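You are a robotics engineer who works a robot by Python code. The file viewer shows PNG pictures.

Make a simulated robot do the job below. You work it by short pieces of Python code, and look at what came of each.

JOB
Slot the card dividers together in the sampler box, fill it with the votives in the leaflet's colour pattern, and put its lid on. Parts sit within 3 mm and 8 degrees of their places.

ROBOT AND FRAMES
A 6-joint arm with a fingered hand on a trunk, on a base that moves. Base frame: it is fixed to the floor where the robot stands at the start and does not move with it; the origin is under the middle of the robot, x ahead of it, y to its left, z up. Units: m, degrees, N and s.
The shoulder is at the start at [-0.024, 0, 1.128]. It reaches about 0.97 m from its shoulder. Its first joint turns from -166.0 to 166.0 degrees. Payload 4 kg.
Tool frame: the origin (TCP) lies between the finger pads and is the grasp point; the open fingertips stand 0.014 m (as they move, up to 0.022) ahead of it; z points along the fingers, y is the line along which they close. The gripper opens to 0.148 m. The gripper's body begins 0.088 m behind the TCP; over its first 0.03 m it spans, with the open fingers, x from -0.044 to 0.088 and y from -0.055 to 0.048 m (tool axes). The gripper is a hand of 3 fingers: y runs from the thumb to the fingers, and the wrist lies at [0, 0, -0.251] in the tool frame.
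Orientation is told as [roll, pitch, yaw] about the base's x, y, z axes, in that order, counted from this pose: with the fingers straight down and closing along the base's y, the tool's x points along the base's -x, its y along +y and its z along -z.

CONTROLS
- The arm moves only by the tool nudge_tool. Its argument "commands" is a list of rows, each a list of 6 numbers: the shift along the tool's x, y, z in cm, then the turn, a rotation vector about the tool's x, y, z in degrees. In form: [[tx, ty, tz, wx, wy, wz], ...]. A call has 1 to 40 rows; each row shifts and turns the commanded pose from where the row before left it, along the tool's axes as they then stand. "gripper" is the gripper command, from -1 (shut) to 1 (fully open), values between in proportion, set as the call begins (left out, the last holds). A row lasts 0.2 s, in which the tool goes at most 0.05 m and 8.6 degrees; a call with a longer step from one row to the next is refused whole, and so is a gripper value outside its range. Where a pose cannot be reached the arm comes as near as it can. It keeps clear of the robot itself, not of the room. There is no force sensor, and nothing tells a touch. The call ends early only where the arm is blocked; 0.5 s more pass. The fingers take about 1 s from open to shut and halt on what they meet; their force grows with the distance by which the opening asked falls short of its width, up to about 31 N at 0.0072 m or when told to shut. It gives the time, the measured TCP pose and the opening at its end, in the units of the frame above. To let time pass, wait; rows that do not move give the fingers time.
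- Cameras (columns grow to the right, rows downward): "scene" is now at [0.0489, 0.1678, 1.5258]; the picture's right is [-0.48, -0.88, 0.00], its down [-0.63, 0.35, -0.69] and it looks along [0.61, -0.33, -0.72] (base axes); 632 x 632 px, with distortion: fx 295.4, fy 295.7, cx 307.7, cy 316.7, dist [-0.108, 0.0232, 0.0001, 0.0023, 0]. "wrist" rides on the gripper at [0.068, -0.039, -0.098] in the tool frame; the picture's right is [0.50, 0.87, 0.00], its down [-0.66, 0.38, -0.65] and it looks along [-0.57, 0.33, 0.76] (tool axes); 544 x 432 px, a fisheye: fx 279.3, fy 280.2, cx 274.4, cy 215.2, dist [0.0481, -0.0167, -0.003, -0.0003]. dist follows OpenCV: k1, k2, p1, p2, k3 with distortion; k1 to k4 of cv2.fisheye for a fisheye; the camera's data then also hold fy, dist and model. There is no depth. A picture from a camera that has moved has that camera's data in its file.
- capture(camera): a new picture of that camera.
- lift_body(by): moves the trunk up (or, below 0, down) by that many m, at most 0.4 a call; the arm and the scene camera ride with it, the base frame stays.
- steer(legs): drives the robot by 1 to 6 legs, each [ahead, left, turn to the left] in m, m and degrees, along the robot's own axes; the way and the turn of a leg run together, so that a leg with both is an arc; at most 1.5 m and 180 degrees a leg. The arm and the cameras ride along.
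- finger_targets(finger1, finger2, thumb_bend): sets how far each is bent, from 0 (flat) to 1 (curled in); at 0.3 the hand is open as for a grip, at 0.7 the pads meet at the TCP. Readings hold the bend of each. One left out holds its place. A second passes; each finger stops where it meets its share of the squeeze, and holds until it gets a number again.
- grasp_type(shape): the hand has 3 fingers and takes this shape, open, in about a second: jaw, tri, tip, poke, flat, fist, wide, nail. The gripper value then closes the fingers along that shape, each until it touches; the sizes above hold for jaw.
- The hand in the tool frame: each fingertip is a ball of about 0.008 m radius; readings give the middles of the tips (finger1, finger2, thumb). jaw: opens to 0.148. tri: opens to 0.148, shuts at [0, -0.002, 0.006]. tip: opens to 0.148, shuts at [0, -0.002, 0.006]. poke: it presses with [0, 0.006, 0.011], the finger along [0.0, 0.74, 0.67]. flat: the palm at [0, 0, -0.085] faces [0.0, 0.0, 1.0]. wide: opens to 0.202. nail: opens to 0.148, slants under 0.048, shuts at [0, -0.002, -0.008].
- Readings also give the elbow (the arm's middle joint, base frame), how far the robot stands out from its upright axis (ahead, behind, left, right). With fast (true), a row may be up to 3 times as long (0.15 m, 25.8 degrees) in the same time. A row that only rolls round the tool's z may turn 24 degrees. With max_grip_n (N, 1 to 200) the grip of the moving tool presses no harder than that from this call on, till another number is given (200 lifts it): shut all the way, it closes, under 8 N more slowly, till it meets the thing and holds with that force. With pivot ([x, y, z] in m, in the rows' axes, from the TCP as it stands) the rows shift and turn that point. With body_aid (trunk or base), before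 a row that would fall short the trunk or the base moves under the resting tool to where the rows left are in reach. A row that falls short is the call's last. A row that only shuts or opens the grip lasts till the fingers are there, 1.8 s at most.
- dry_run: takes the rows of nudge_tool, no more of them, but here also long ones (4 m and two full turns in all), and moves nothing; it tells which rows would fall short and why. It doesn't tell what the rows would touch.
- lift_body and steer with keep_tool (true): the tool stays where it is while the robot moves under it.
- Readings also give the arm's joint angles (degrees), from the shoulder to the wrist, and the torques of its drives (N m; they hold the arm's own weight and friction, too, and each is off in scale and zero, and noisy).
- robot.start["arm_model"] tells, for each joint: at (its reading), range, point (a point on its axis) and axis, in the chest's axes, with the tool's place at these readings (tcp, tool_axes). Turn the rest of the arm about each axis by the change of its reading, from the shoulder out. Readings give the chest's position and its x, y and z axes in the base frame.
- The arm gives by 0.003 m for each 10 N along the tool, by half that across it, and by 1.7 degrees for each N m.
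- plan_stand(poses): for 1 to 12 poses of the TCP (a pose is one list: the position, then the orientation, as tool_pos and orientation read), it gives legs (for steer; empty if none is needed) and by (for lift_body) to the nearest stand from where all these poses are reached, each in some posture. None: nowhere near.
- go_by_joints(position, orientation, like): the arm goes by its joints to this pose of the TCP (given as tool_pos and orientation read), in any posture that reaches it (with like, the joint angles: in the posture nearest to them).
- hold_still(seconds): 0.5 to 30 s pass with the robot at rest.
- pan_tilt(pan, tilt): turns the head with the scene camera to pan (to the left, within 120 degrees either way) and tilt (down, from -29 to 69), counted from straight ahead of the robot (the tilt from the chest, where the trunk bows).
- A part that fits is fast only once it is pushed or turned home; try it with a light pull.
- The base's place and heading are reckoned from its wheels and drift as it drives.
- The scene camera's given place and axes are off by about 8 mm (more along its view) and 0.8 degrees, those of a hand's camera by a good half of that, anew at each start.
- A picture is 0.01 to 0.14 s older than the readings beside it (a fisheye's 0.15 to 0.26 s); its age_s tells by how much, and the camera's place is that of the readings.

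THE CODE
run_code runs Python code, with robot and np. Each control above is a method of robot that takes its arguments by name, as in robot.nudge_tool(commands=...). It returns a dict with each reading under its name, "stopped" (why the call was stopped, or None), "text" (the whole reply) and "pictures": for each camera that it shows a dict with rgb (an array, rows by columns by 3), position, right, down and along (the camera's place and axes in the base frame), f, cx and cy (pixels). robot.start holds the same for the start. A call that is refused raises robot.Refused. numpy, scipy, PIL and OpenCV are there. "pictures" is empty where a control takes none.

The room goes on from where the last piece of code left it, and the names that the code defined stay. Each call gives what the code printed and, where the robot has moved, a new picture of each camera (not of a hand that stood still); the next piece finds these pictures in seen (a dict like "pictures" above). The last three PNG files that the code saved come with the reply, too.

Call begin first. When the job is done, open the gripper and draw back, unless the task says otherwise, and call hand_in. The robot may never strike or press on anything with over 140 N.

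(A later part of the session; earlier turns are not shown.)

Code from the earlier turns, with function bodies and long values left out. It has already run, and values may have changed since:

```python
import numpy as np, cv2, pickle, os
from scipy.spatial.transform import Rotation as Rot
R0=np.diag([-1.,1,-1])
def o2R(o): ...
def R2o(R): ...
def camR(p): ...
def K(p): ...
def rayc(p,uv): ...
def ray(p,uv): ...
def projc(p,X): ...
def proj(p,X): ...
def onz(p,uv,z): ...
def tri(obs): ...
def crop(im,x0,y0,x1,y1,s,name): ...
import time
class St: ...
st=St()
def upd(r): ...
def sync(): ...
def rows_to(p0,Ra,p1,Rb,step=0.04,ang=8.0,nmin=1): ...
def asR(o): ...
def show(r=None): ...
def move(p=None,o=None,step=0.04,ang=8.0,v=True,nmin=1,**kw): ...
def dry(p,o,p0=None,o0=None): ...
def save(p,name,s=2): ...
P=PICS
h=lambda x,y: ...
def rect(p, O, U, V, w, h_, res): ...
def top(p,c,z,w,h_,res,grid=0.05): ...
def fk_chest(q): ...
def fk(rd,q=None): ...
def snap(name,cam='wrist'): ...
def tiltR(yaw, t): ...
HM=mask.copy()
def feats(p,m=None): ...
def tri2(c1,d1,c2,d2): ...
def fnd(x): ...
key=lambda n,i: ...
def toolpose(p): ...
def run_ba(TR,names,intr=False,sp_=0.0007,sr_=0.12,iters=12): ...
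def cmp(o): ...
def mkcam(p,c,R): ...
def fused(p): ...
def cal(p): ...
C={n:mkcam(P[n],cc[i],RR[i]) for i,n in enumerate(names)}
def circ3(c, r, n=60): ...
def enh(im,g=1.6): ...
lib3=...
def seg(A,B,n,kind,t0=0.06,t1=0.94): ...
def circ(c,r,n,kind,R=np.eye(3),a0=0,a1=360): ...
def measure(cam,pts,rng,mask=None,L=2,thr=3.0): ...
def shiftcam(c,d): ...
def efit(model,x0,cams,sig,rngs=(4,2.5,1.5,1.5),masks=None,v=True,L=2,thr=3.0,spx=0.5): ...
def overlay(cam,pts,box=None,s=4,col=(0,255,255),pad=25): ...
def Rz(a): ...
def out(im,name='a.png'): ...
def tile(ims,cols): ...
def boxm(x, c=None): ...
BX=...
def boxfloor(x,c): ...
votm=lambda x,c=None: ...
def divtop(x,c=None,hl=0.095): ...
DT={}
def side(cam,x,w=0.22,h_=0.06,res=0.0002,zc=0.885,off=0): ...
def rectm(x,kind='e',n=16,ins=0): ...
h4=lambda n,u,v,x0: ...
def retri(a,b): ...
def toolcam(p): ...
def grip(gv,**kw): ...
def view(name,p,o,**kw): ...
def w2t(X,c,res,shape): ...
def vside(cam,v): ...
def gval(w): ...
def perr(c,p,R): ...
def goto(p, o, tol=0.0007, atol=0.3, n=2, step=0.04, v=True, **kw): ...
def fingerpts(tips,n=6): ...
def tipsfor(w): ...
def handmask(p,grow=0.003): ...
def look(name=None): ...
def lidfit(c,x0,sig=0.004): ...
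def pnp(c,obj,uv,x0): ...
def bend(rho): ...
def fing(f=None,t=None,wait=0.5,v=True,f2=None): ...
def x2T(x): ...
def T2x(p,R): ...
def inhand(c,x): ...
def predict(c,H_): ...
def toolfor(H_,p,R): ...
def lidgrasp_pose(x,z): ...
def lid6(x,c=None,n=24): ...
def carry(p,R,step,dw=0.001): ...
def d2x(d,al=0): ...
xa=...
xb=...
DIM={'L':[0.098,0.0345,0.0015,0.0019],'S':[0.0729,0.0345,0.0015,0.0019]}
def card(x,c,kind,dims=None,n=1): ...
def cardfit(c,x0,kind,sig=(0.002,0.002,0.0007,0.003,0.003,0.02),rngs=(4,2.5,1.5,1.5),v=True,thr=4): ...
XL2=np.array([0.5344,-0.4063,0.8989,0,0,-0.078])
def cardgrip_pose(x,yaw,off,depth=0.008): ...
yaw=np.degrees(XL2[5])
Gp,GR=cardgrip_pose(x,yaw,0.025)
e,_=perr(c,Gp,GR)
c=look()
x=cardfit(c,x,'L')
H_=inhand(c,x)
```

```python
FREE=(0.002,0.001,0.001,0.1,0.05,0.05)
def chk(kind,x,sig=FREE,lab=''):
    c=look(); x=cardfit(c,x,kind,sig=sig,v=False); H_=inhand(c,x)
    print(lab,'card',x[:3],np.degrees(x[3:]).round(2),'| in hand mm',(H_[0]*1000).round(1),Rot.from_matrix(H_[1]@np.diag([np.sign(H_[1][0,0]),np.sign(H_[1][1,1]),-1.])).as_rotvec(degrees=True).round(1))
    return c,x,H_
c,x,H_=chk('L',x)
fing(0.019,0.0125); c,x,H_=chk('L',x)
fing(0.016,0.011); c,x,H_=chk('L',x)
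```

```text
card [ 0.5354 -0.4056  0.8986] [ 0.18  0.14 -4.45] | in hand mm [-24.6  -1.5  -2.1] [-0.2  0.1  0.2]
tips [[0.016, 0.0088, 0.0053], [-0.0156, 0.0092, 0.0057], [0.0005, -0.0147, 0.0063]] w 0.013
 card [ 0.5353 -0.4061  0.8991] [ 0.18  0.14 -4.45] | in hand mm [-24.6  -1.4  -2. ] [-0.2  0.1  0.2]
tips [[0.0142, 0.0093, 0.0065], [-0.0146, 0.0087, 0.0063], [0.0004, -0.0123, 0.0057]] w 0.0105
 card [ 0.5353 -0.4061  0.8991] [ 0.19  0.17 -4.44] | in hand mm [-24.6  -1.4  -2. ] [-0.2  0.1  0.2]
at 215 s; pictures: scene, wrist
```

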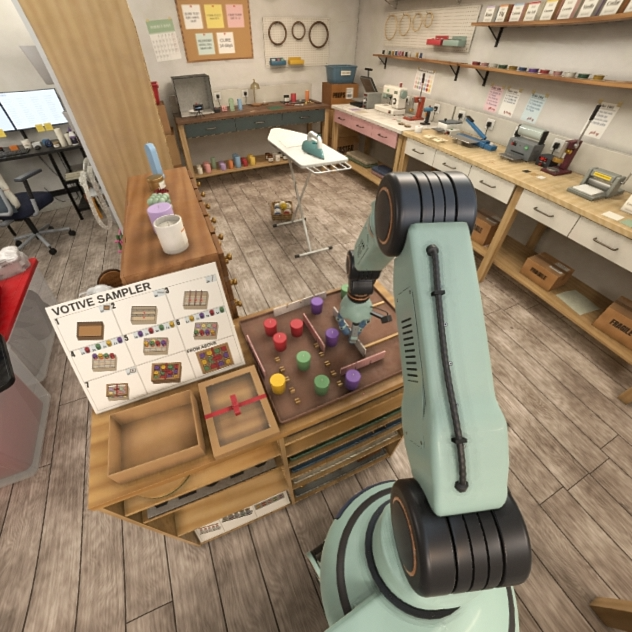

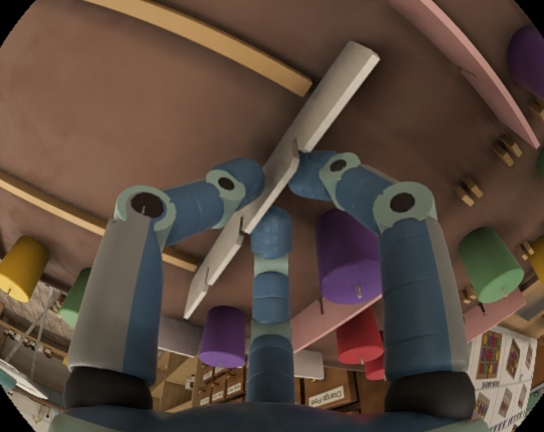

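```python
fing(0.0145,0.0093); c,x,H_=chk('L',x)
fing(None,0.0065); c,x,H_=chk('L',x)
```

```text
tips [[0.0123, 0.0076, 0.0054], [-0.0144, 0.0077, 0.0062], [-0.0003, -0.0097, 0.0062]] w 0.0077
 card [ 0.5354 -0.405   0.8994] [-2.75  0.38 -4.02] | in hand mm [-24.6  -0.3  -2.3] [ 2.7  0.1 -0.2]
tips [[0.0136, 0.0065, 0.0046], [-0.0129, 0.0074, 0.0054], [0.0007, -0.0085, 0.0063]] w 0.0059
 card [ 0.5351 -0.4065  0.8998] [ 5.9  -0.38 -4.53] | in hand mm [-24.4  -1.8  -2.8] [-6.  -0.   0.3]
at 218 s; pictures: scene, wrist
```

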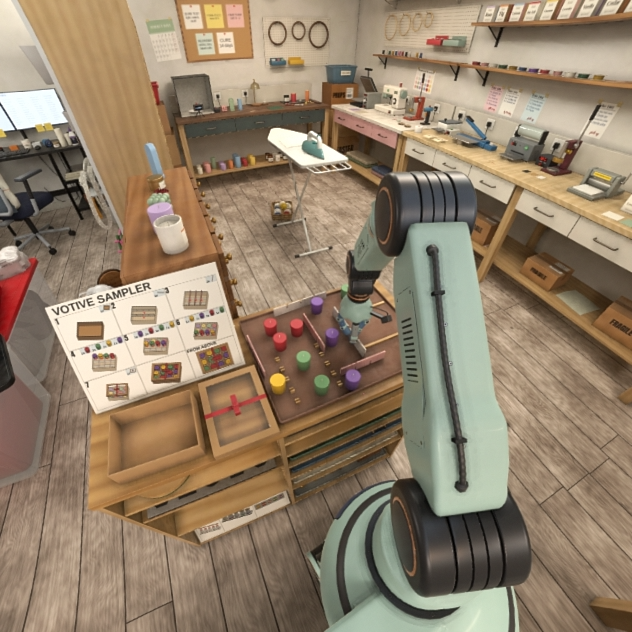

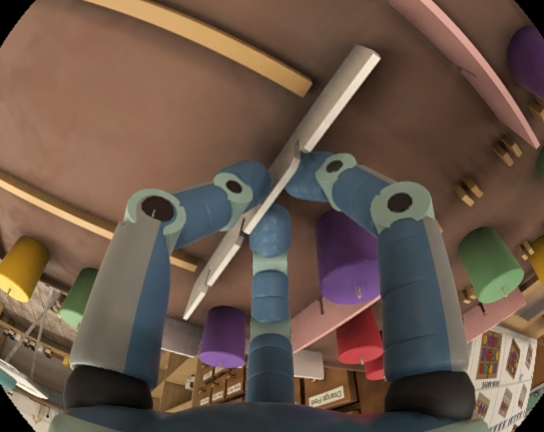

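```python
fing(None,0.008); c,x,H_=chk('L',x)
move(st.cp+[0,0,0.005],None,step=0.0025); upd(robot.hold_still(seconds=0.7)); c,x,H_=chk('L',x+[0,0,0.005,0,0,0])
upd(robot.nudge_tool(commands=[[0,0,-0.6,0,0,0],[0,0,0.6,0,0,0]]*2)); upd(robot.hold_still(seconds=1.5)); c,x,H_=chk('L',x); print(st.r['fingertips'])
out(overlay(c,card(x,c,'L'),s=3))
```

```text
tips [[0.0178, 0.007, 0.0066], [-0.0148, 0.0082, 0.0063], [-0.0003, -0.0092, 0.0072]] w 0.008
 card [ 0.5348 -0.4044  0.8991] [ 4.82 -0.36 -3.14] | in hand mm [-23.9   0.3  -1.5] [-4.9 -0.1 -1.1]
t 220.4 p [ 0.5102 -0.4026  0.902 ] o [-0.1, 0.0, -4.2] w 0.008 err mm [-1.6 -0.4 -2.9] deg [-0.18  0.06  0.07] q [25.3, 42.5, 0.0, 96.2, 2.5, 37.9, -113.0]
 card [ 0.5351 -0.4053  0.9037] [ 6.84 -0.1  -2.57] | in hand mm [-24.7  -1.3  -1.8] [-6.9  0.2 -1.6]
 card [ 0.5347 -0.4053  0.9042] [ 6.91 -0.16 -2.61] | in hand mm [-24.7  -1.3  -1.7] [-7.   0.2 -1.6]
[[0.0178, 0.007, 0.0066], [-0.0148, 0.0082, 0.0063], [-0.0003, -0.0092, 0.0072]]
at 224 s; pictures: scene, wrist, a.png
```

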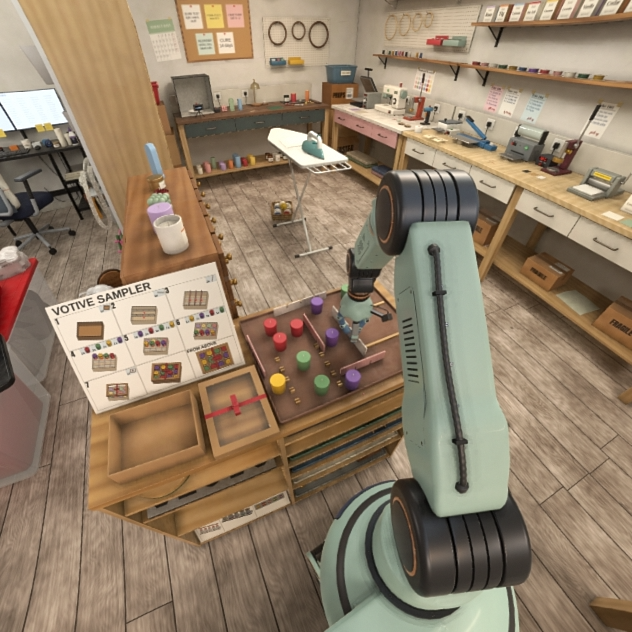

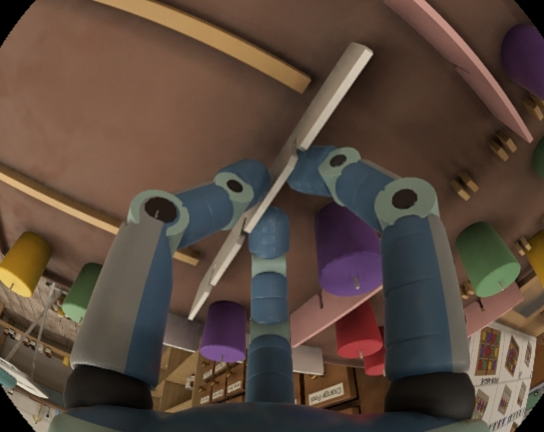

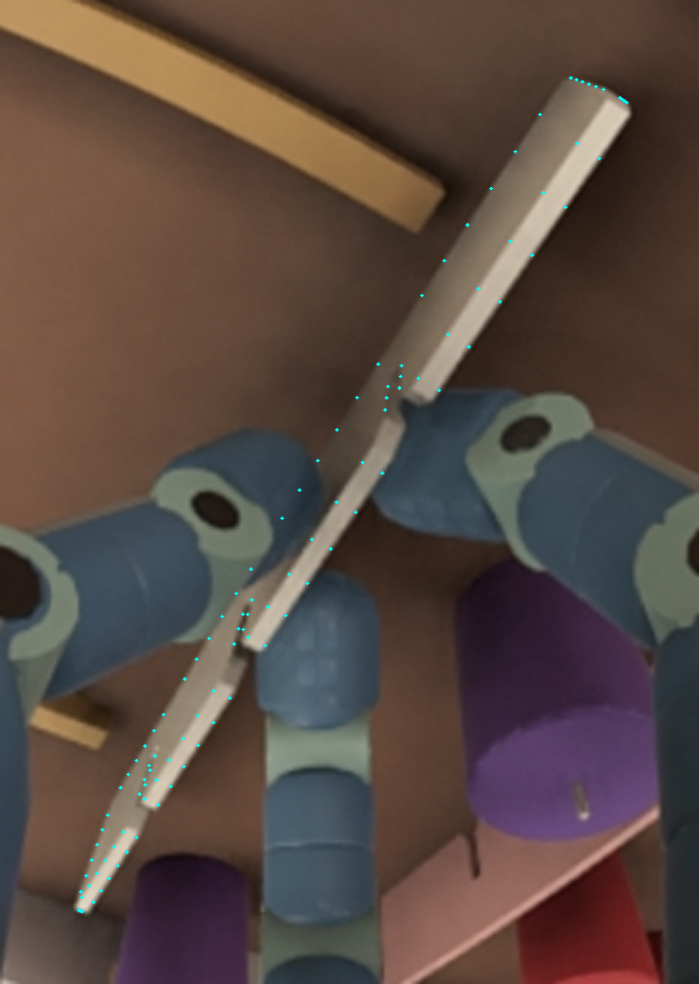

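```python
fing(0.0145,0.009); c,x,H_=chk('L',x)
fing(0.0145,0.0097); c,x,H_=chk('L',x)
```

```text
tips [[0.0135, 0.008, 0.0062], [-0.0135, 0.0083, 0.0062], [-0.0001, -0.0103, 0.0063]] w 0.0073
 card [ 0.5342 -0.4038  0.9022] [ 3.57  0.7  -2.52] | in hand mm [-23.9   0.2   0.7] [-3.6  0.9 -1.7]
tips [[0.0135, 0.008, 0.0062], [-0.0135, 0.0083, 0.0062], [-0.0001, -0.0103, 0.0063]] w 0.0073
 card [ 0.5341 -0.4036  0.9016] [ 3.11  0.45 -2.61] | in hand mm [-23.9   0.4   1.2] [-3.1  0.6 -1.6]
at 227 s; pictures: scene, wrist
```

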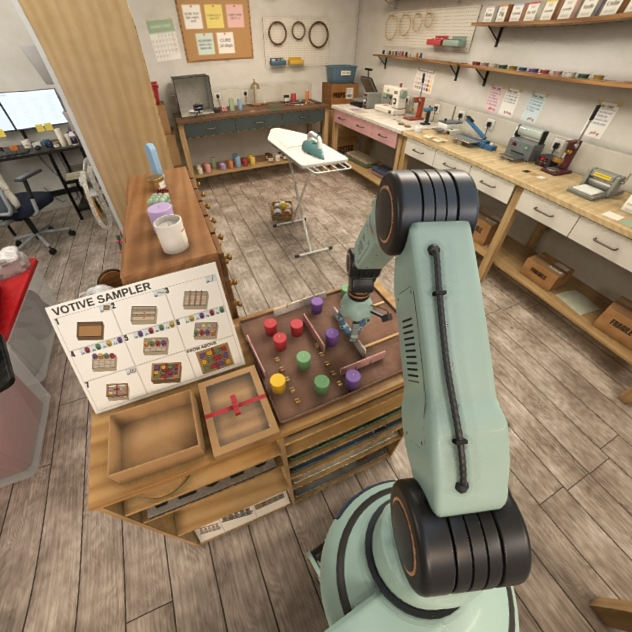

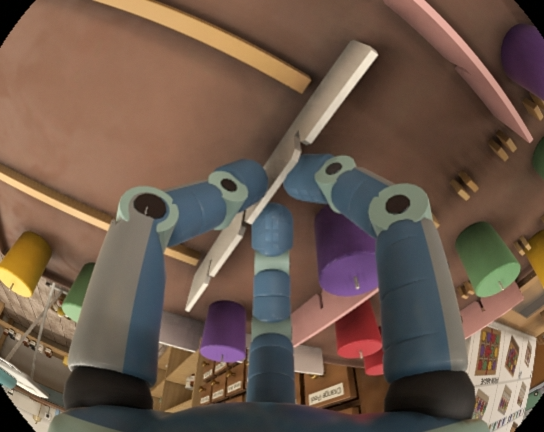

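```python
p,R=toolfor(H_,[x[0],x[1],0.8992],Rz(x[5])); e,w=perr(c,p,R)
move(st.cp+e,Rot.from_rotvec(w).as_matrix()@st.cR,nmin=3); upd(robot.hold_still(seconds=0.7)); c,x,H_=chk('L',predict(look(),H_))
fing(0.018,0.0125); c,x,H_=chk('L',x)
fing(0.022,0.015); c,x,H_=chk('L',x)
```

```text
t 227.5 p [ 0.5114 -0.4023  0.9013] o [-3.0, -0.8, -4.2] w 0.0074 err mm [-0.4 -0.2 -0.9] deg [-0.02 -0.06  0.05] q [24.1, 42.0, 0.0, 97.9, -1.9, 34.8, -108.3]
 card [ 0.5353 -0.4034  0.9007] [ 2.08  0.13 -2.63] | in hand mm [-23.3   0.3  -0.5] [-5.2  1.  -1.6]
tips [[0.0154, 0.0097, 0.0062], [-0.0171, 0.009, 0.0065], [-0.0002, -0.0126, 0.0057]] w 0.0129
 card [ 0.5352 -0.4026  0.9011] [ 0.6  -0.05 -2.65] | in hand mm [-23.2   1.4  -0.9] [-3.7  0.8 -1.6]
tips [[0.0194, 0.0115, 0.0061], [-0.0196, 0.0107, 0.0066], [-0.0002, -0.0151, 0.0056]] w 0.0177
 card [ 0.5353 -0.4023  0.9006] [ 0.87  0.79 -2.36] | in hand mm [-23.3   1.7  -0.5] [-3.9  1.6 -1.9]
at 231 s; pictures: scene, wrist
```

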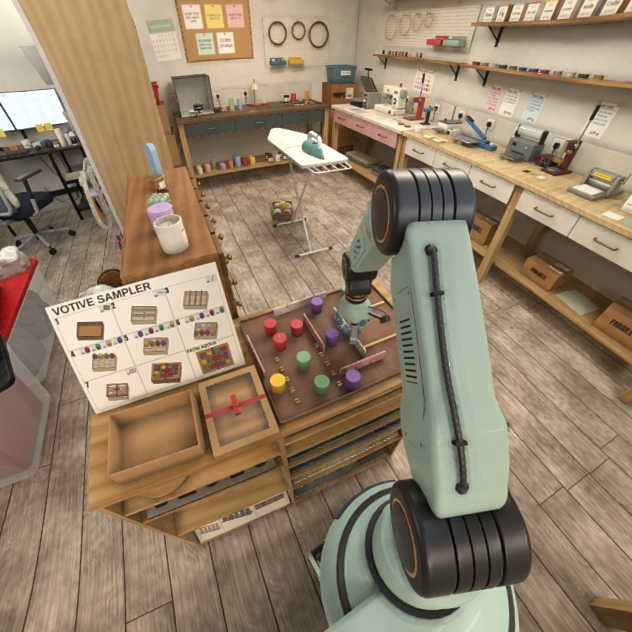

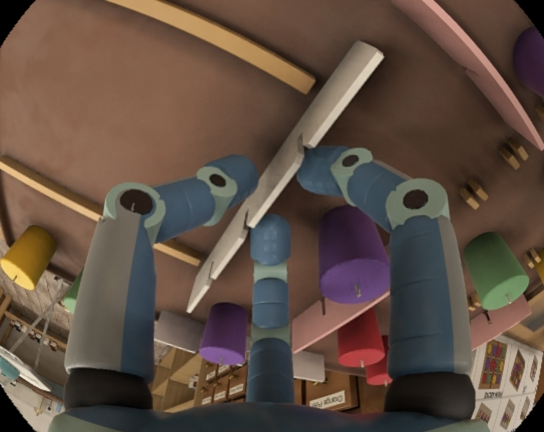

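```python
for z0 in (0.897,0.899,0.902):
    x0=x.copy();x0[2]=z0; xx=cardfit(c,x0,'L',sig=(0.003,0.003,0.003,0.1,0.05,0.05))
x0=x.copy();x0[2]=0.899;x0[3:5]=0; xx=cardfit(c,x0,'L',sig=(0.003,0.003,0.003,0.002,0.002,0.05))
out(overlay(c,card(xx,c,'L'),s=4,pad=12))
```

```text
card [ 0.5353 -0.4023  0.9001] [ 0.45  0.51 -2.44] n 85 d mm [-0.1 -0.   3.1]
  card [ 0.5353 -0.4023  0.9005] [ 0.87  0.72 -2.36] n 92 d mm [-0.   0.   1.5]
  card [ 0.5353 -0.4023  0.9007] [ 0.88  0.84 -2.37] n 93 d mm [ 0.   0.  -1.3]
  card [ 0.5352 -0.402   0.8995] [ 0.04  0.07 -2.48] n 87 d mm [-0.1  0.3  0.5]
at 231 s; pictures: a.png
```

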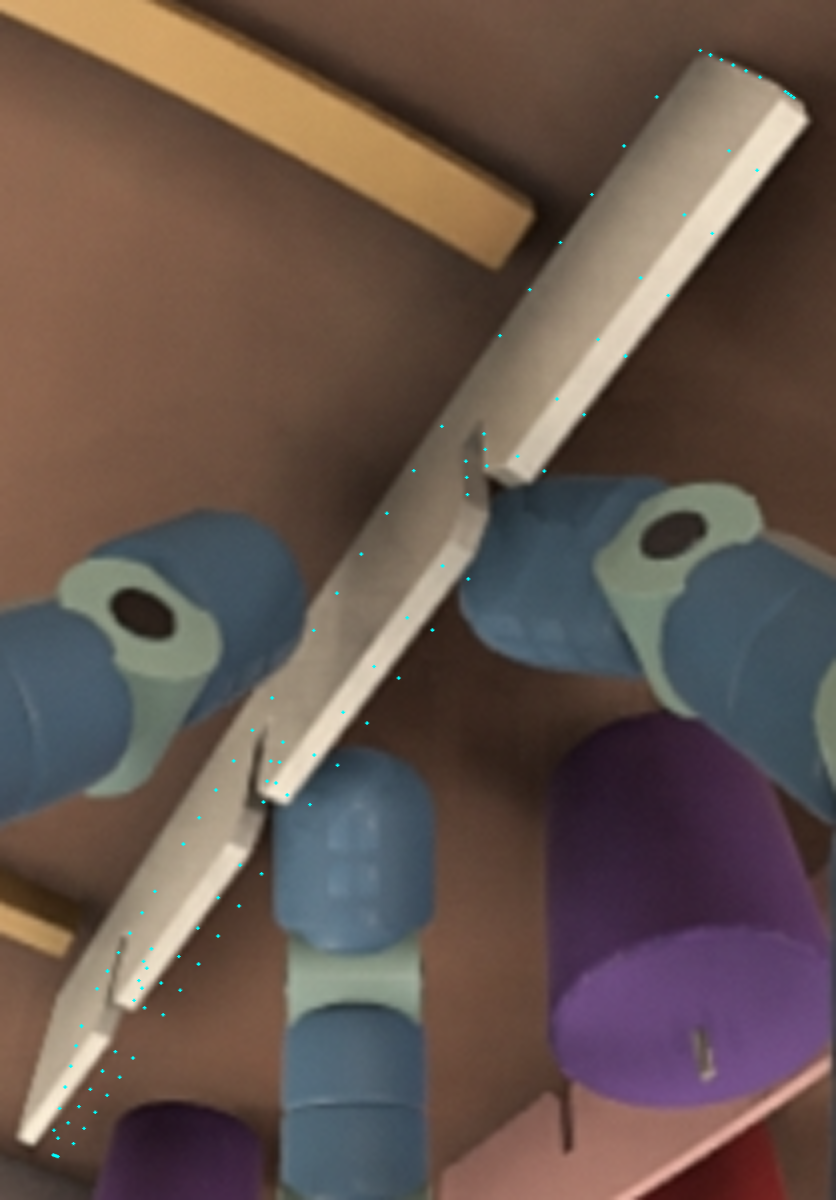

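```python
from scipy.ndimage import gaussian_filter
def gradims(c,sg):
    k='gr%.1f'%sg
    if k not in c:
        g_=c['rgb'].astype(np.float32).mean(2); c[k]=(gaussian_filter(g_,sg,order=(0,1)),gaussian_filter(g_,sg,order=(1,0)))
    return c[k]
def coarse(c,model,x0,sig,N=1500,its=5,seed=0):
    # cross-entropy search over a rigid pose, scored by edge strength
    rs=np.random.RandomState(seed); pts=[p for p in model(x0,c) if p[2]!='x']; o,R=x2T(x0)
    Xl=(np.array([p[0] for p in pts])-o)@R; Tl=np.array([p[1] for p in pts])@R
    pol=np.array([{'+':1,'-':-1}.get(p[2],0) for p in pts]); m=c.get('mask',HM); sig=np.array(sig,float)
    def score(Xs,sg):
        gx,gy=gradims(c,sg)
        Rs=Rot.from_rotvec(np.c_[Xs[:,3:5],np.zeros(len(Xs))]).as_matrix()@Rot.from_rotvec(np.c_[np.zeros((len(Xs),2)),Xs[:,5]]).as_matrix()
        W=np.einsum('nij,pj->npi',Rs,Xl)+Xs[:,None,:3]; T=np.einsum('nij,pj->npi',Rs,Tl)
        uv=proj(c,W.reshape(-1,3)); t=proj(c,(W+T*1e-4).reshape(-1,3))-uv; t/=np.linalg.norm(t,axis=1)[:,None]
        U=uv[:,0].reshape(len(Xs),-1).astype(np.float32);V_=uv[:,1].reshape(len(Xs),-1).astype(np.float32)
        gn=-cv2.remap(gx,U,V_,cv2.INTER_LINEAR)*t[:,1].reshape(U.shape)+cv2.remap(gy,U,V_,cv2.INTER_LINEAR)*t[:,0].reshape(U.shape)
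        gn=np.where(pol==0,np.abs(gn),gn*pol)*(cv2.remap(m,U,V_,cv2.INTER_NEAREST)>0)
        return np.tanh(gn/6).sum(1)-0.5*(((Xs-x0)/sig)**2).sum(1)
    mu=np.array(x0,float);Cv=np.diag(sig**2)
    for it in range(its):
        Xs=rs.multivariate_normal(mu,Cv,N*(3 if it==0 else 1)); 
        if it: Xs[:10]=best[:10]
        sc=score(Xs,1.5 if it<2 else 1.0); best=Xs[np.argsort(-sc)[:40]]
        mu=best.mean(0);Cv=np.cov(best.T)*1.2+np.diag((sig*0.02)**2)
    return best[0],sc.max()
def cardfit(c,x0,kind,sig=(0.002,0.002,0.0007,0.003,0.003,0.02),v=True,thr=4):
    mod=lambda x,c:card(x,c,kind,n=2)
    res=[]
    for sd in range(2):
        x1,sc=coarse(c,mod,x0,sig,seed=sd); res.append((sc,x1))
    sc,x1=max(res,key=lambda a:a[0])
    x=efit2(mod,x0,x1,[c],sig,rngs=(2.5,1.5,1.5),L=1,thr=thr,v=False)
    m=measure(c,mod(x,c),1.5,c.get('mask',HM),1,thr); st.nin=len(m)
    if v: print('  card',x[:3],np.degrees(x[3:]).round(2),'n',len(m),'d mm',((x-x0)[:3]*1000).round(1))
    return x
src=lib3[lib3.index('def efit'):lib3.index('def overlay')].replace('def efit(model,x0,cams','def efit2(model,x0,x1,cams').replace('x=x0.copy();','x=np.array(x1,float);')
exec(src)
def cardsig(x,along=0.002,across=0.002,z=0.0015,roll=0.08,pitch=0.02,yaw=0.03):
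    return (along,across,z,roll,pitch,yaw) if abs(np.cos(x[5]))>0.7 else (across,along,z,pitch,roll,yaw)
def chk(kind,x,c=None,lab='',**kw):
    c=c or look(); x=cardfit(c,x,kind,sig=cardsig(x,**kw),v=False); H_=inhand(c,x)
    print(lab,'card',x[:3],np.degrees(x[3:]).round(2),'| in hand mm',(H_[0]*1000).round(1),Rot.from_matrix(H_[1]@np.diag([np.sign(H_[1][0,0]),np.sign(H_[1][1,1]),-1.])).as_rotvec(degrees=True).round(1),'n',st.nin)
    return c,x,H_
ks=[k for k in P if k.startswith('v')]
t0=time.time()
for k in ks[-14:]:
    cc_=C[k]; x0=np.array([0.535,-0.405,min(0.904,max(0.899,cc_['TP'][2]+0.001)),0.02,0,np.radians(-4)]); cc_,xx,HH=chk('L',x0,cc_,lab=k+' '+str(cc_['rd']['gripper_width']))
print(time.time()-t0)
x=xx;H_=HH
out(overlay(c,card(x,c,'L'),s=3,pad=12))
```

```text
v87 0.0241 card [ 0.5354 -0.4056  0.8986] [ 0.19  0.14 -4.45] | in hand mm [-24.6  -1.5  -2.1] [-0.2  0.1  0.2] n 171
v88 0.013 card [ 0.5353 -0.4061  0.8991] [ 0.18  0.15 -4.45] | in hand mm [-24.6  -1.4  -2. ] [-0.2  0.1  0.2] n 153
v89 0.0105 card [ 0.5353 -0.4061  0.8991] [ 0.18  0.17 -4.44] | in hand mm [-24.6  -1.4  -2. ] [-0.2  0.1  0.2] n 149
v90 0.0077 card [ 0.5354 -0.405   0.8994] [-2.76  0.37 -4.02] | in hand mm [-24.6  -0.3  -2.2] [ 2.7  0.1 -0.2] n 139
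v91 0.0059 card [ 0.5351 -0.4065  0.8999] [ 5.91 -0.36 -4.52] | in hand mm [-24.4  -1.8  -2.8] [-6.  -0.   0.3] n 139
v92 0.008 card [ 0.5355 -0.4052  0.8992] [ 3.87 -0.07 -2.17] | in hand mm [-24.6  -0.4  -1.6] [-3.9  0.1 -2. ] n 140
v93 0.008 card [ 0.5351 -0.4053  0.9037] [ 6.83 -0.13 -2.58] | in hand mm [-24.7  -1.3  -1.7] [-6.9  0.2 -1.6] n 142
v94 0.008 card [ 0.5347 -0.4053  0.9042] [ 6.91 -0.15 -2.61] | in hand mm [-24.7  -1.3  -1.7] [-7.   0.2 -1.6] n 142
v95 0.0073 card [ 0.5338 -0.4054  0.8996] [ 2.55  0.11 -4.72] | in hand mm [-23.6  -1.5   3.3] [-2.6  0.3  0.5] n 140
v96 0.0073 card [ 0.5337 -0.4054  0.8995] [ 2.5   0.12 -4.71] | in hand mm [-23.6  -1.4   3.3] [-2.5  0.3  0.5] n 140
v97 0.0074 card [ 0.5349 -0.4054  0.8991] [ 2.14 -0.01 -4.66] | in hand mm [-23.1  -1.7   1.2] [-5.2  1.   0.5] n 141
v98 0.0074 card [ 0.5349 -0.4054  0.899 ] [ 2.11 -0.08 -4.68] | in hand mm [-23.   -1.6   1.3] [-5.2  0.9  0.5] n 143
v99 0.0129 card [ 0.5349 -0.4046  0.8993] [ 0.3   0.18 -4.64] | in hand mm [-23.1  -0.6   1. ] [-3.4  1.   0.4] n 150
v100 0.0177 card [ 0.5348 -0.4045  0.8991] [ 0.14  0.09 -4.67] | in hand mm [-23.   -0.4   1.1] [-3.2  0.9  0.4] n 163
46.12918281555176
at 231 s; pictures: a.png
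```

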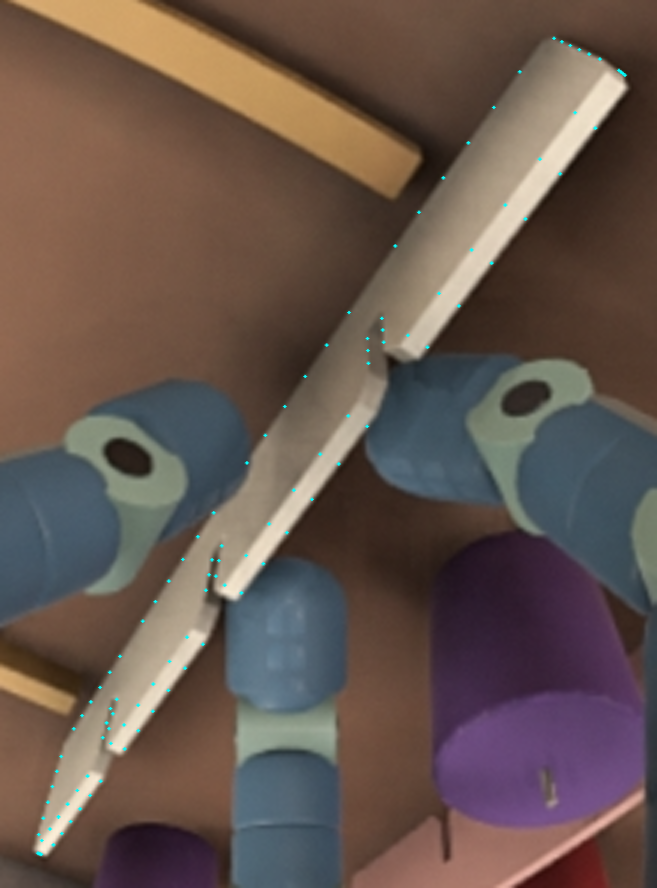

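```python
def cardgrip_pose(x,yaw,off,depth=0.009,yc=0.0006):
    R=o2R([0,0,yaw]); return x[:3]+R[:,0]*off+R[:,1]*yc+np.array([0,0,0.006-depth]),R
fing(0.026,0.018,v=False)
def trim(c,p,R,gain=1.0,rot=True,**kw):
    e,w=perr(c,p,R); move(st.cp+gain*e,Rot.from_rotvec(gain*w).as_matrix()@st.cR if rot else None,v=False,**kw); upd(robot.hold_still(seconds=0.5))
Gp,GR=cardgrip_pose(x,np.degrees(x[5]),0.025); trim(c,Gp,GR,nmin=3)
STAND=dict(roll=0.02,pitch=0.005,yaw=0.01,z=0.001)
c,x,H_=chk('L',x,**STAND)
if abs(H_[0][1]+0.0006)>0.0005:
    Gp,GR=cardgrip_pose(x,np.degrees(x[5]),0.025); trim(c,Gp,GR,rot=False); c,x,H_=chk('L',x,**STAND)
fing(0.018,0.0125,v=False); fing(0.0145,0.0100); c,x,H_=chk('L',x)
fing(None,0.0078); c,x,H_=chk('L',x)
```

```text
card [ 0.5348 -0.4047  0.8998] [ 0.17  0.07 -4.68] | in hand mm [-25.1  -0.5  -3.3] [-0.4  0.1 -0.1] n 172
tips [[0.0146, 0.0081, 0.0061], [-0.0143, 0.0079, 0.006], [-0.0011, -0.0115, 0.0058]] w 0.0086
 card [ 0.5348 -0.4065  0.8997] [ 3.11 -0.07 -4.66] | in hand mm [-25.2  -2.3  -3.3] [-3.3  0.2 -0.1] n 146
tips [[0.0135, 0.007, 0.0073], [-0.0126, 0.0081, 0.0056], [0.0004, -0.0092, 0.0056]] w 0.0052
 card [ 0.5348 -0.4043  0.8999] [-1.7   0.08 -4.02] | in hand mm [-25.1   0.   -3.2] [ 1.5 -0.1 -0.7] n 139
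at 238 s; pictures: scene, wrist
```

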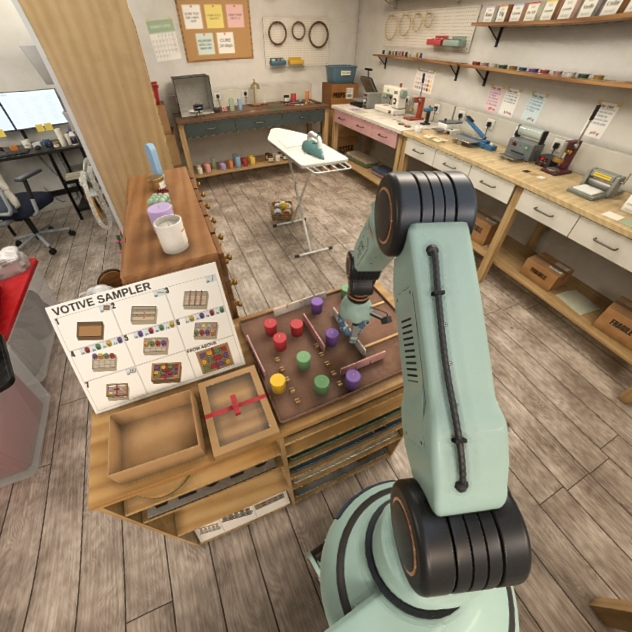

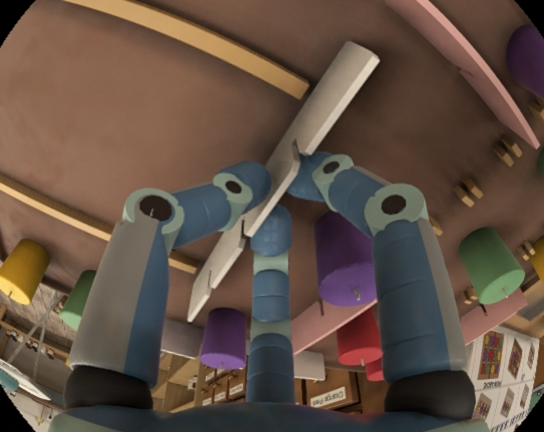

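```python
move(st.cp+[0,0,0.005],None,step=0.0025); upd(robot.hold_still(seconds=0.7)); c,x,H_=chk('L',x+[0,0,0.003,0,0,0],z=0.003)
upd(robot.nudge_tool(commands=[[0,0,-1.0,0,0,0],[0,0,1.0,0,0,0]]*3)); upd(robot.hold_still(seconds=3)); c,x,H_=chk('L',x,z=0.003); print(st.r['fingertips'])
```

```text
t 239.2 p [ 0.5089 -0.4025  0.9023] o [-0.2, 0.0, -4.8] w 0.0053 err mm [-0.9 -0.8 -1.1] deg [-0.29 -0.07 -0.1 ] q [25.2, 42.4, 0.0, 96.6, 2.3, 37.5, -112.4]
 card [ 0.5346 -0.404   0.9058] [-2.2  -0.93 -3.75] | in hand mm [-24.9   0.2  -3.7] [ 1.9 -1.1 -0.9] n 140
 card [ 0.5337 -0.4042  0.905 ] [-2.2  -0.89 -3.79] | in hand mm [-24.9   0.2  -3.6] [ 1.9 -1.1 -0.9] n 140
[[0.0135, 0.007, 0.0073], [-0.0126, 0.0081, 0.0056], [0.0004, -0.0092, 0.0056]]
at 244 s; pictures: scene, wrist
```

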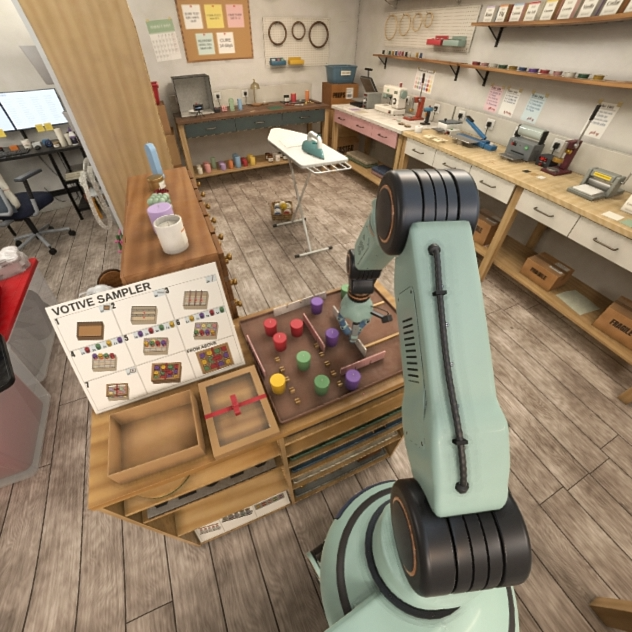

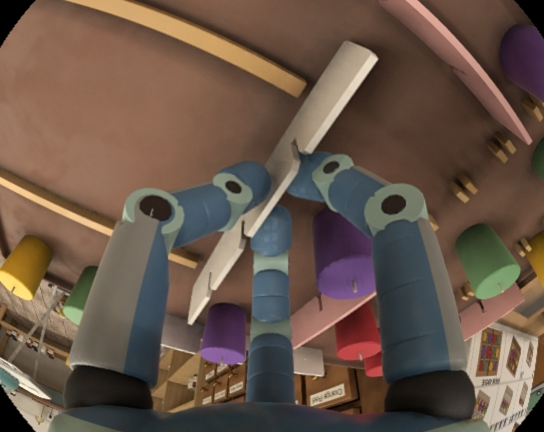

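```python
HC=H_; w0=st.w
def B2W(u,v,z): return np.r_[BX[:2]+Rz(BX[2])[:2,:2]@np.array([u,v]),z]
def ccarry(p,yaw,step=0.02):
    a,R=toolfor(HC,p,Rz(np.radians(yaw))); carry(a,R,step,dw=0.002)
ccarry([0.534,-0.404,0.93],-3.8,0.006); ccarry([0.534,-0.404,0.975],-3.8,0.01)
ccarry([0.48,-0.2,0.975],-3.8); ccarry([0.46,0.03,0.975],45)
yb=np.degrees(BX[2])
ccarry(B2W(-0.025,0,0.975),yb+90-12); upd(robot.hold_still(seconds=0.5))
c=look(); c,x,H_=chk('L',predict(c,HC),c,roll=0.02,yaw=0.01,pitch=0.01)
out(overlay(c,card(x,c,'L')+boxm(BX),box=(0,0,544,432),s=2.3))
```

```text
card [0.4477 0.1869 0.9696] [-0.68  2.87 71.75] | in hand mm [-23.7   0.3  -1.4] [-0.2  0.2 -1.4] n 26
at 255 s; pictures: scene, wrist, a.png
```

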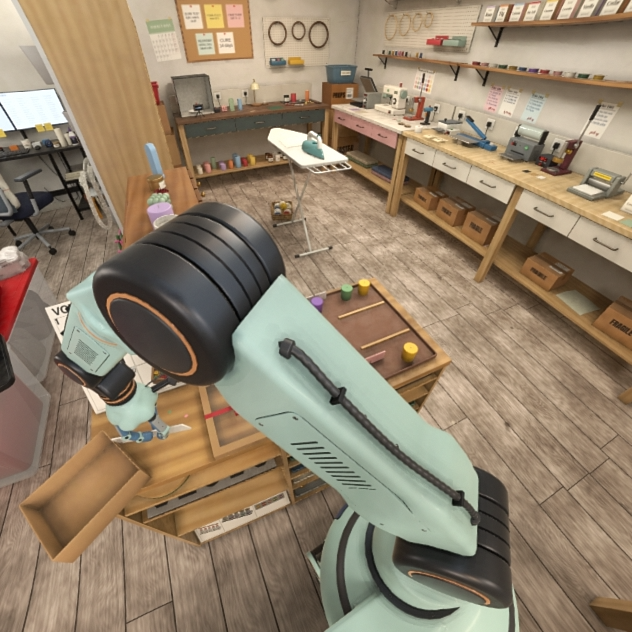

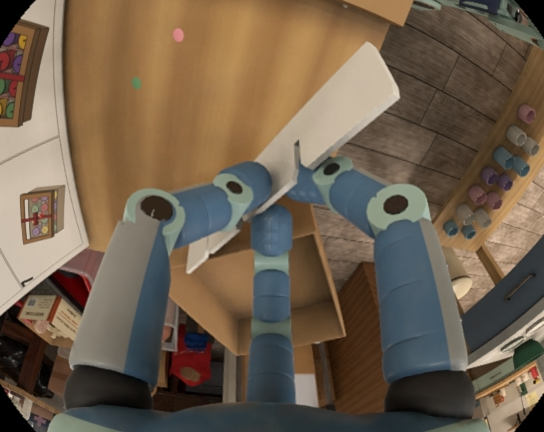

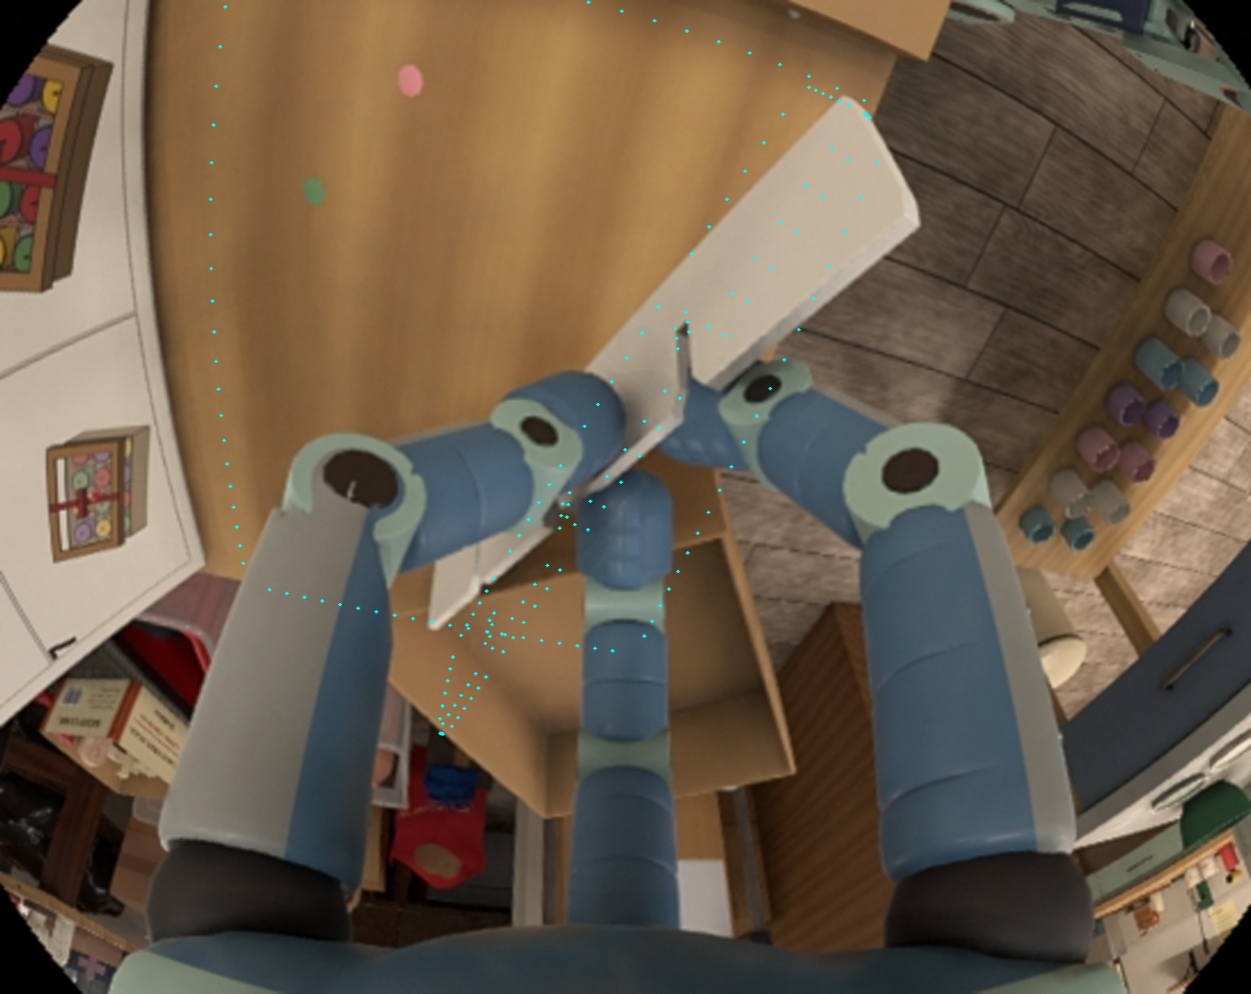

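```python
s=snap('s2','scene'); c=look('mish')
crop(s['rgb'],0,340,330,590,4,'a.png')
print(st.r['text'])
cs=[(105,432),(150,478),(58,562),(20,505)]
print(onz(s,cs,0.92))
w=lambda x,y:(x/2.3-0.3,y/2.3-0.3)
print(onz(c,[w(725,535),w(795,772),w(548,815)],0.92))
print(tri([(s,(58,562)),(c,w(795,772))]),tri([(s,(20,505)),(c,w(548,815))]),tri([(s,(150,478)),(c,w(725,535))]))
```

```text
clock: 255.4
tool_pos: [0.4401, 0.1642, 0.9699]
orientation: [2.2, 1.4, 70.3]
gripper_width: 0.0048
shape: fingers
bend: [0.67, 0.66, 0.7]
fingertips: [[0.0115, 0.0075, 0.0051], [-0.0126, 0.0081, 0.0056], [0.0001, -0.0077, 0.0052]]
joint angles: [-38.9, 37.0, 0.0, 94.1, -1.7, 48.4, -120.4]
joint torques: [-2.27, -21.48, 0.03, -4.98, -0.02, 0.14, -0.11]
elbow: [0.2423, -0.0127, 1.4328]
trunk travel left (down, up): [-0.317, 0.0]
robot x, y, heading: [0.0281, -0.1693, -0.3]
stands out: [0.48, 0.26, 0.399, 0.26]
chest position: [-0.0046, -0.1712, 1.1709]
chest axes: [[0.9978, -0.0012, -0.0664], [0.0012, 1.0, 0.0001], [0.0664, -0.0001, 0.9978]]
head pan, tilt: [-28.8, 46.2]
[[0.5207 0.2895 0.92  ]
 [0.3699 0.2088 0.92  ]
 [0.2979 0.3932 0.92  ]
 [0.4366 0.4695 0.92  ]]
[[0.3937 0.2253 0.92  ]
 [0.2992 0.4011 0.92  ]
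 [0.4304 0.469  0.92  ]]
(array([0.2998, 0.3953, 0.9205]), [1.5, 2.1]) (array([0.4324, 0.4655, 0.923 ]), [1.2, 1.7]) (array([0.3844, 0.2237, 0.9068]), [5.8, 15.4])
at 255 s; pictures: a.png
```

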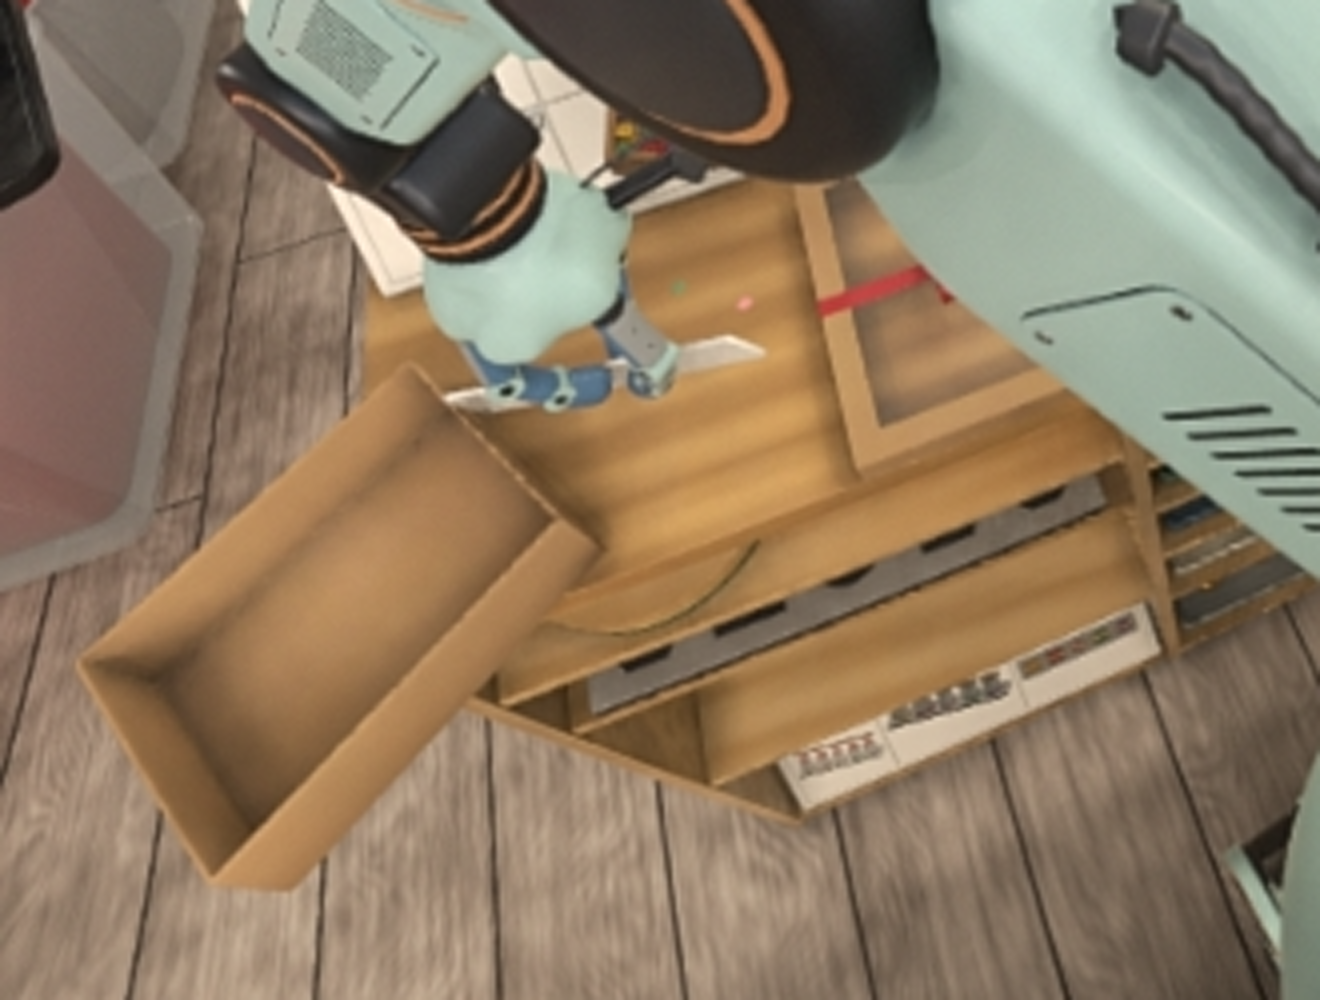

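```python
hl,H,ht,sw=DIM['L']
x0=predict(c,HC); Rc_=x2T(x0)[1]; print('card +X in tool',c['TR'].T@Rc_[:,0],'cam side',Rc_.T@(c['position']-x0[:3]))
obj=[[-hl,-ht,0],[-hl,-ht,-H],[hl,0,0],[-0.05,-ht,-0.018],[0.05,0,-0.002],[0,0,-0.002]]
uv=[w(905,212),w(845,99),w(434,627),w(683,325),w(483,587),w(553,520)]
xc=pnp(c,obj,uv,x0); print(xc[:3],np.degrees(xc[3:]))
c,xc,H_=chk('L',xc,c,roll=0.05,pitch=0.03,yaw=0.03)
o,R=x2T(xc)
for a in(-hl,hl):
    for z in(0,-H): print(a,z,o+R@[a,0,z])
def box6(x,c=None,n=20):
    o,R=x2T(x);a,b=BX[4],BX[5]
    K_=[o+R@np.array(v) for v in([a,b,0],[-a,b,0],[-a,-b,0],[a,-b,0])]
    return sum([seg(K_[i],K_[(i+1)%4],n,'r') for i in range(4)],[])
xb_=pnp(c,[[-BX[4],-BX[5],0],[-BX[4],BX[5],0],[BX[4],BX[5],0]],[w(725,535),w(795,772),w(548,815)],np.array([0.413,0.347,0.92,0,0,np.radians(27)])); print(xb_[:3],np.degrees(xb_[3:]))
xb_=efit(box6,[0.413,0.347,0.9202,0,0,np.radians(27.5)],[c],[0.005,0.005,0.001,0.005,0.005,0.05],rngs=(7,5,3,2),thr=1.5); print(np.degrees(xb_[3:]))
out(overlay(c,card(xc,c,'L')+box6(xb_),box=(100,20,440,400),s=3))
```

```text
card +X in tool [-0.9997  0.0169 -0.019 ] cam side [-0.0906 -0.0385  0.0922]
pnp res [0.4 0.2 0.9 0.9 0.1 1.9 1.1 1.9 1.  1.2 1.7 1.8]
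[0.4499 0.1901 0.9593] [-18.4955   1.3379  68.2657]
 card [0.4502 0.188  0.9606] [-19.26   0.22  68.15] | in hand mm [-25.8  -2.    7.5] [ 8.8 16.6  2.6] n 94
-0.098 0 [0.4138 0.1022 0.9908]
-0.098 -0.0345 [0.4137 0.0908 0.9582]
0.098 0 [0.4866 0.2739 0.9305]
0.098 -0.0345 [0.4865 0.2625 0.8979]
pnp res [0. 0. 0. 0. 0. 0.]
[0.4114 0.3509 0.9179] [ 0.1073  0.4772 28.2627]
n 51 med 0.19 x [ 0.4125  0.3492  0.9197 -0.0015 -0.0029  0.4937] sd*1000 [0.27 0.58 0.36 3.26 2.51 2.06]
[-0.0841 -0.1685 28.2894]
at 255 s; pictures: a.png
```

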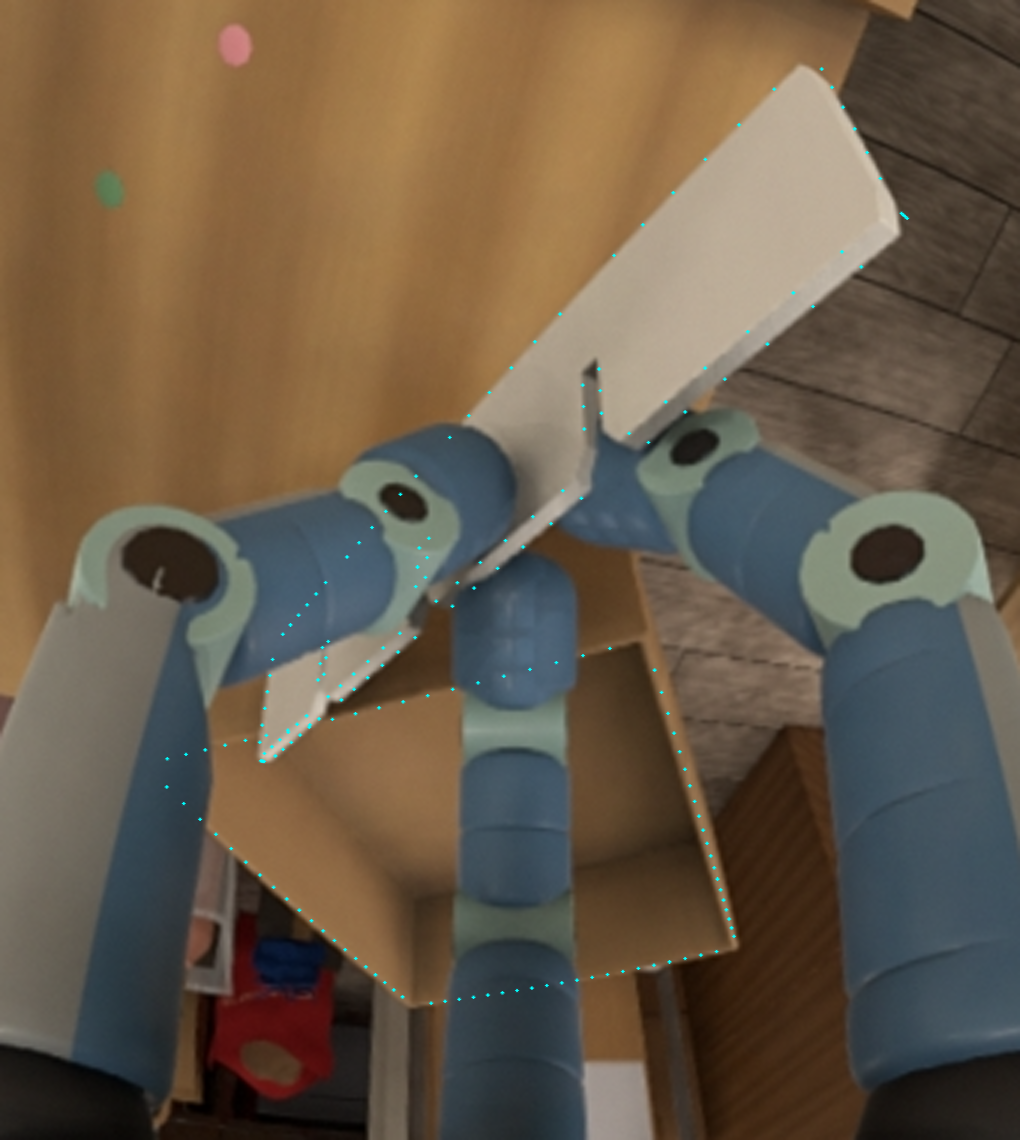

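```python
HC=H_
move(st.cp+0.018*np.array([0.474,-0.88,0]),None,step=0.003); upd(robot.hold_still(seconds=0.5))
c=look(); c,xc,H_=chk('L',predict(c,HC),c,roll=0.05,pitch=0.05,yaw=0.05)
xb_=efit(box6,xb_,[c],[0.005,0.005,0.001,0.005,0.005,0.05],rngs=(5,3,2),thr=1.5)
```

```text
t 257.1 p [0.4493 0.148  0.9684] o [2.2, 1.4, 70.4] w 0.0073 err mm [ 0.3  0.1 -3.4] deg [-0.17  0.35 -0.03] q [-36.9, 36.6, 0.0, 94.8, -1.6, 48.1, -122.5]
 card [0.4539 0.1731 0.9574] [-23.61   4.85  80.22] | in hand mm [-25.2   3.5  10.7] [ 3.6 22.8 -9.1] n 101
n 53 med 0.14 x [ 0.4146  0.3484  0.9196 -0.0018 -0.0015  0.4841] sd*1000 [0.24 0.53 0.33 2.97 2.53 2.2 ]
at 258 s; pictures: scene, wrist
```

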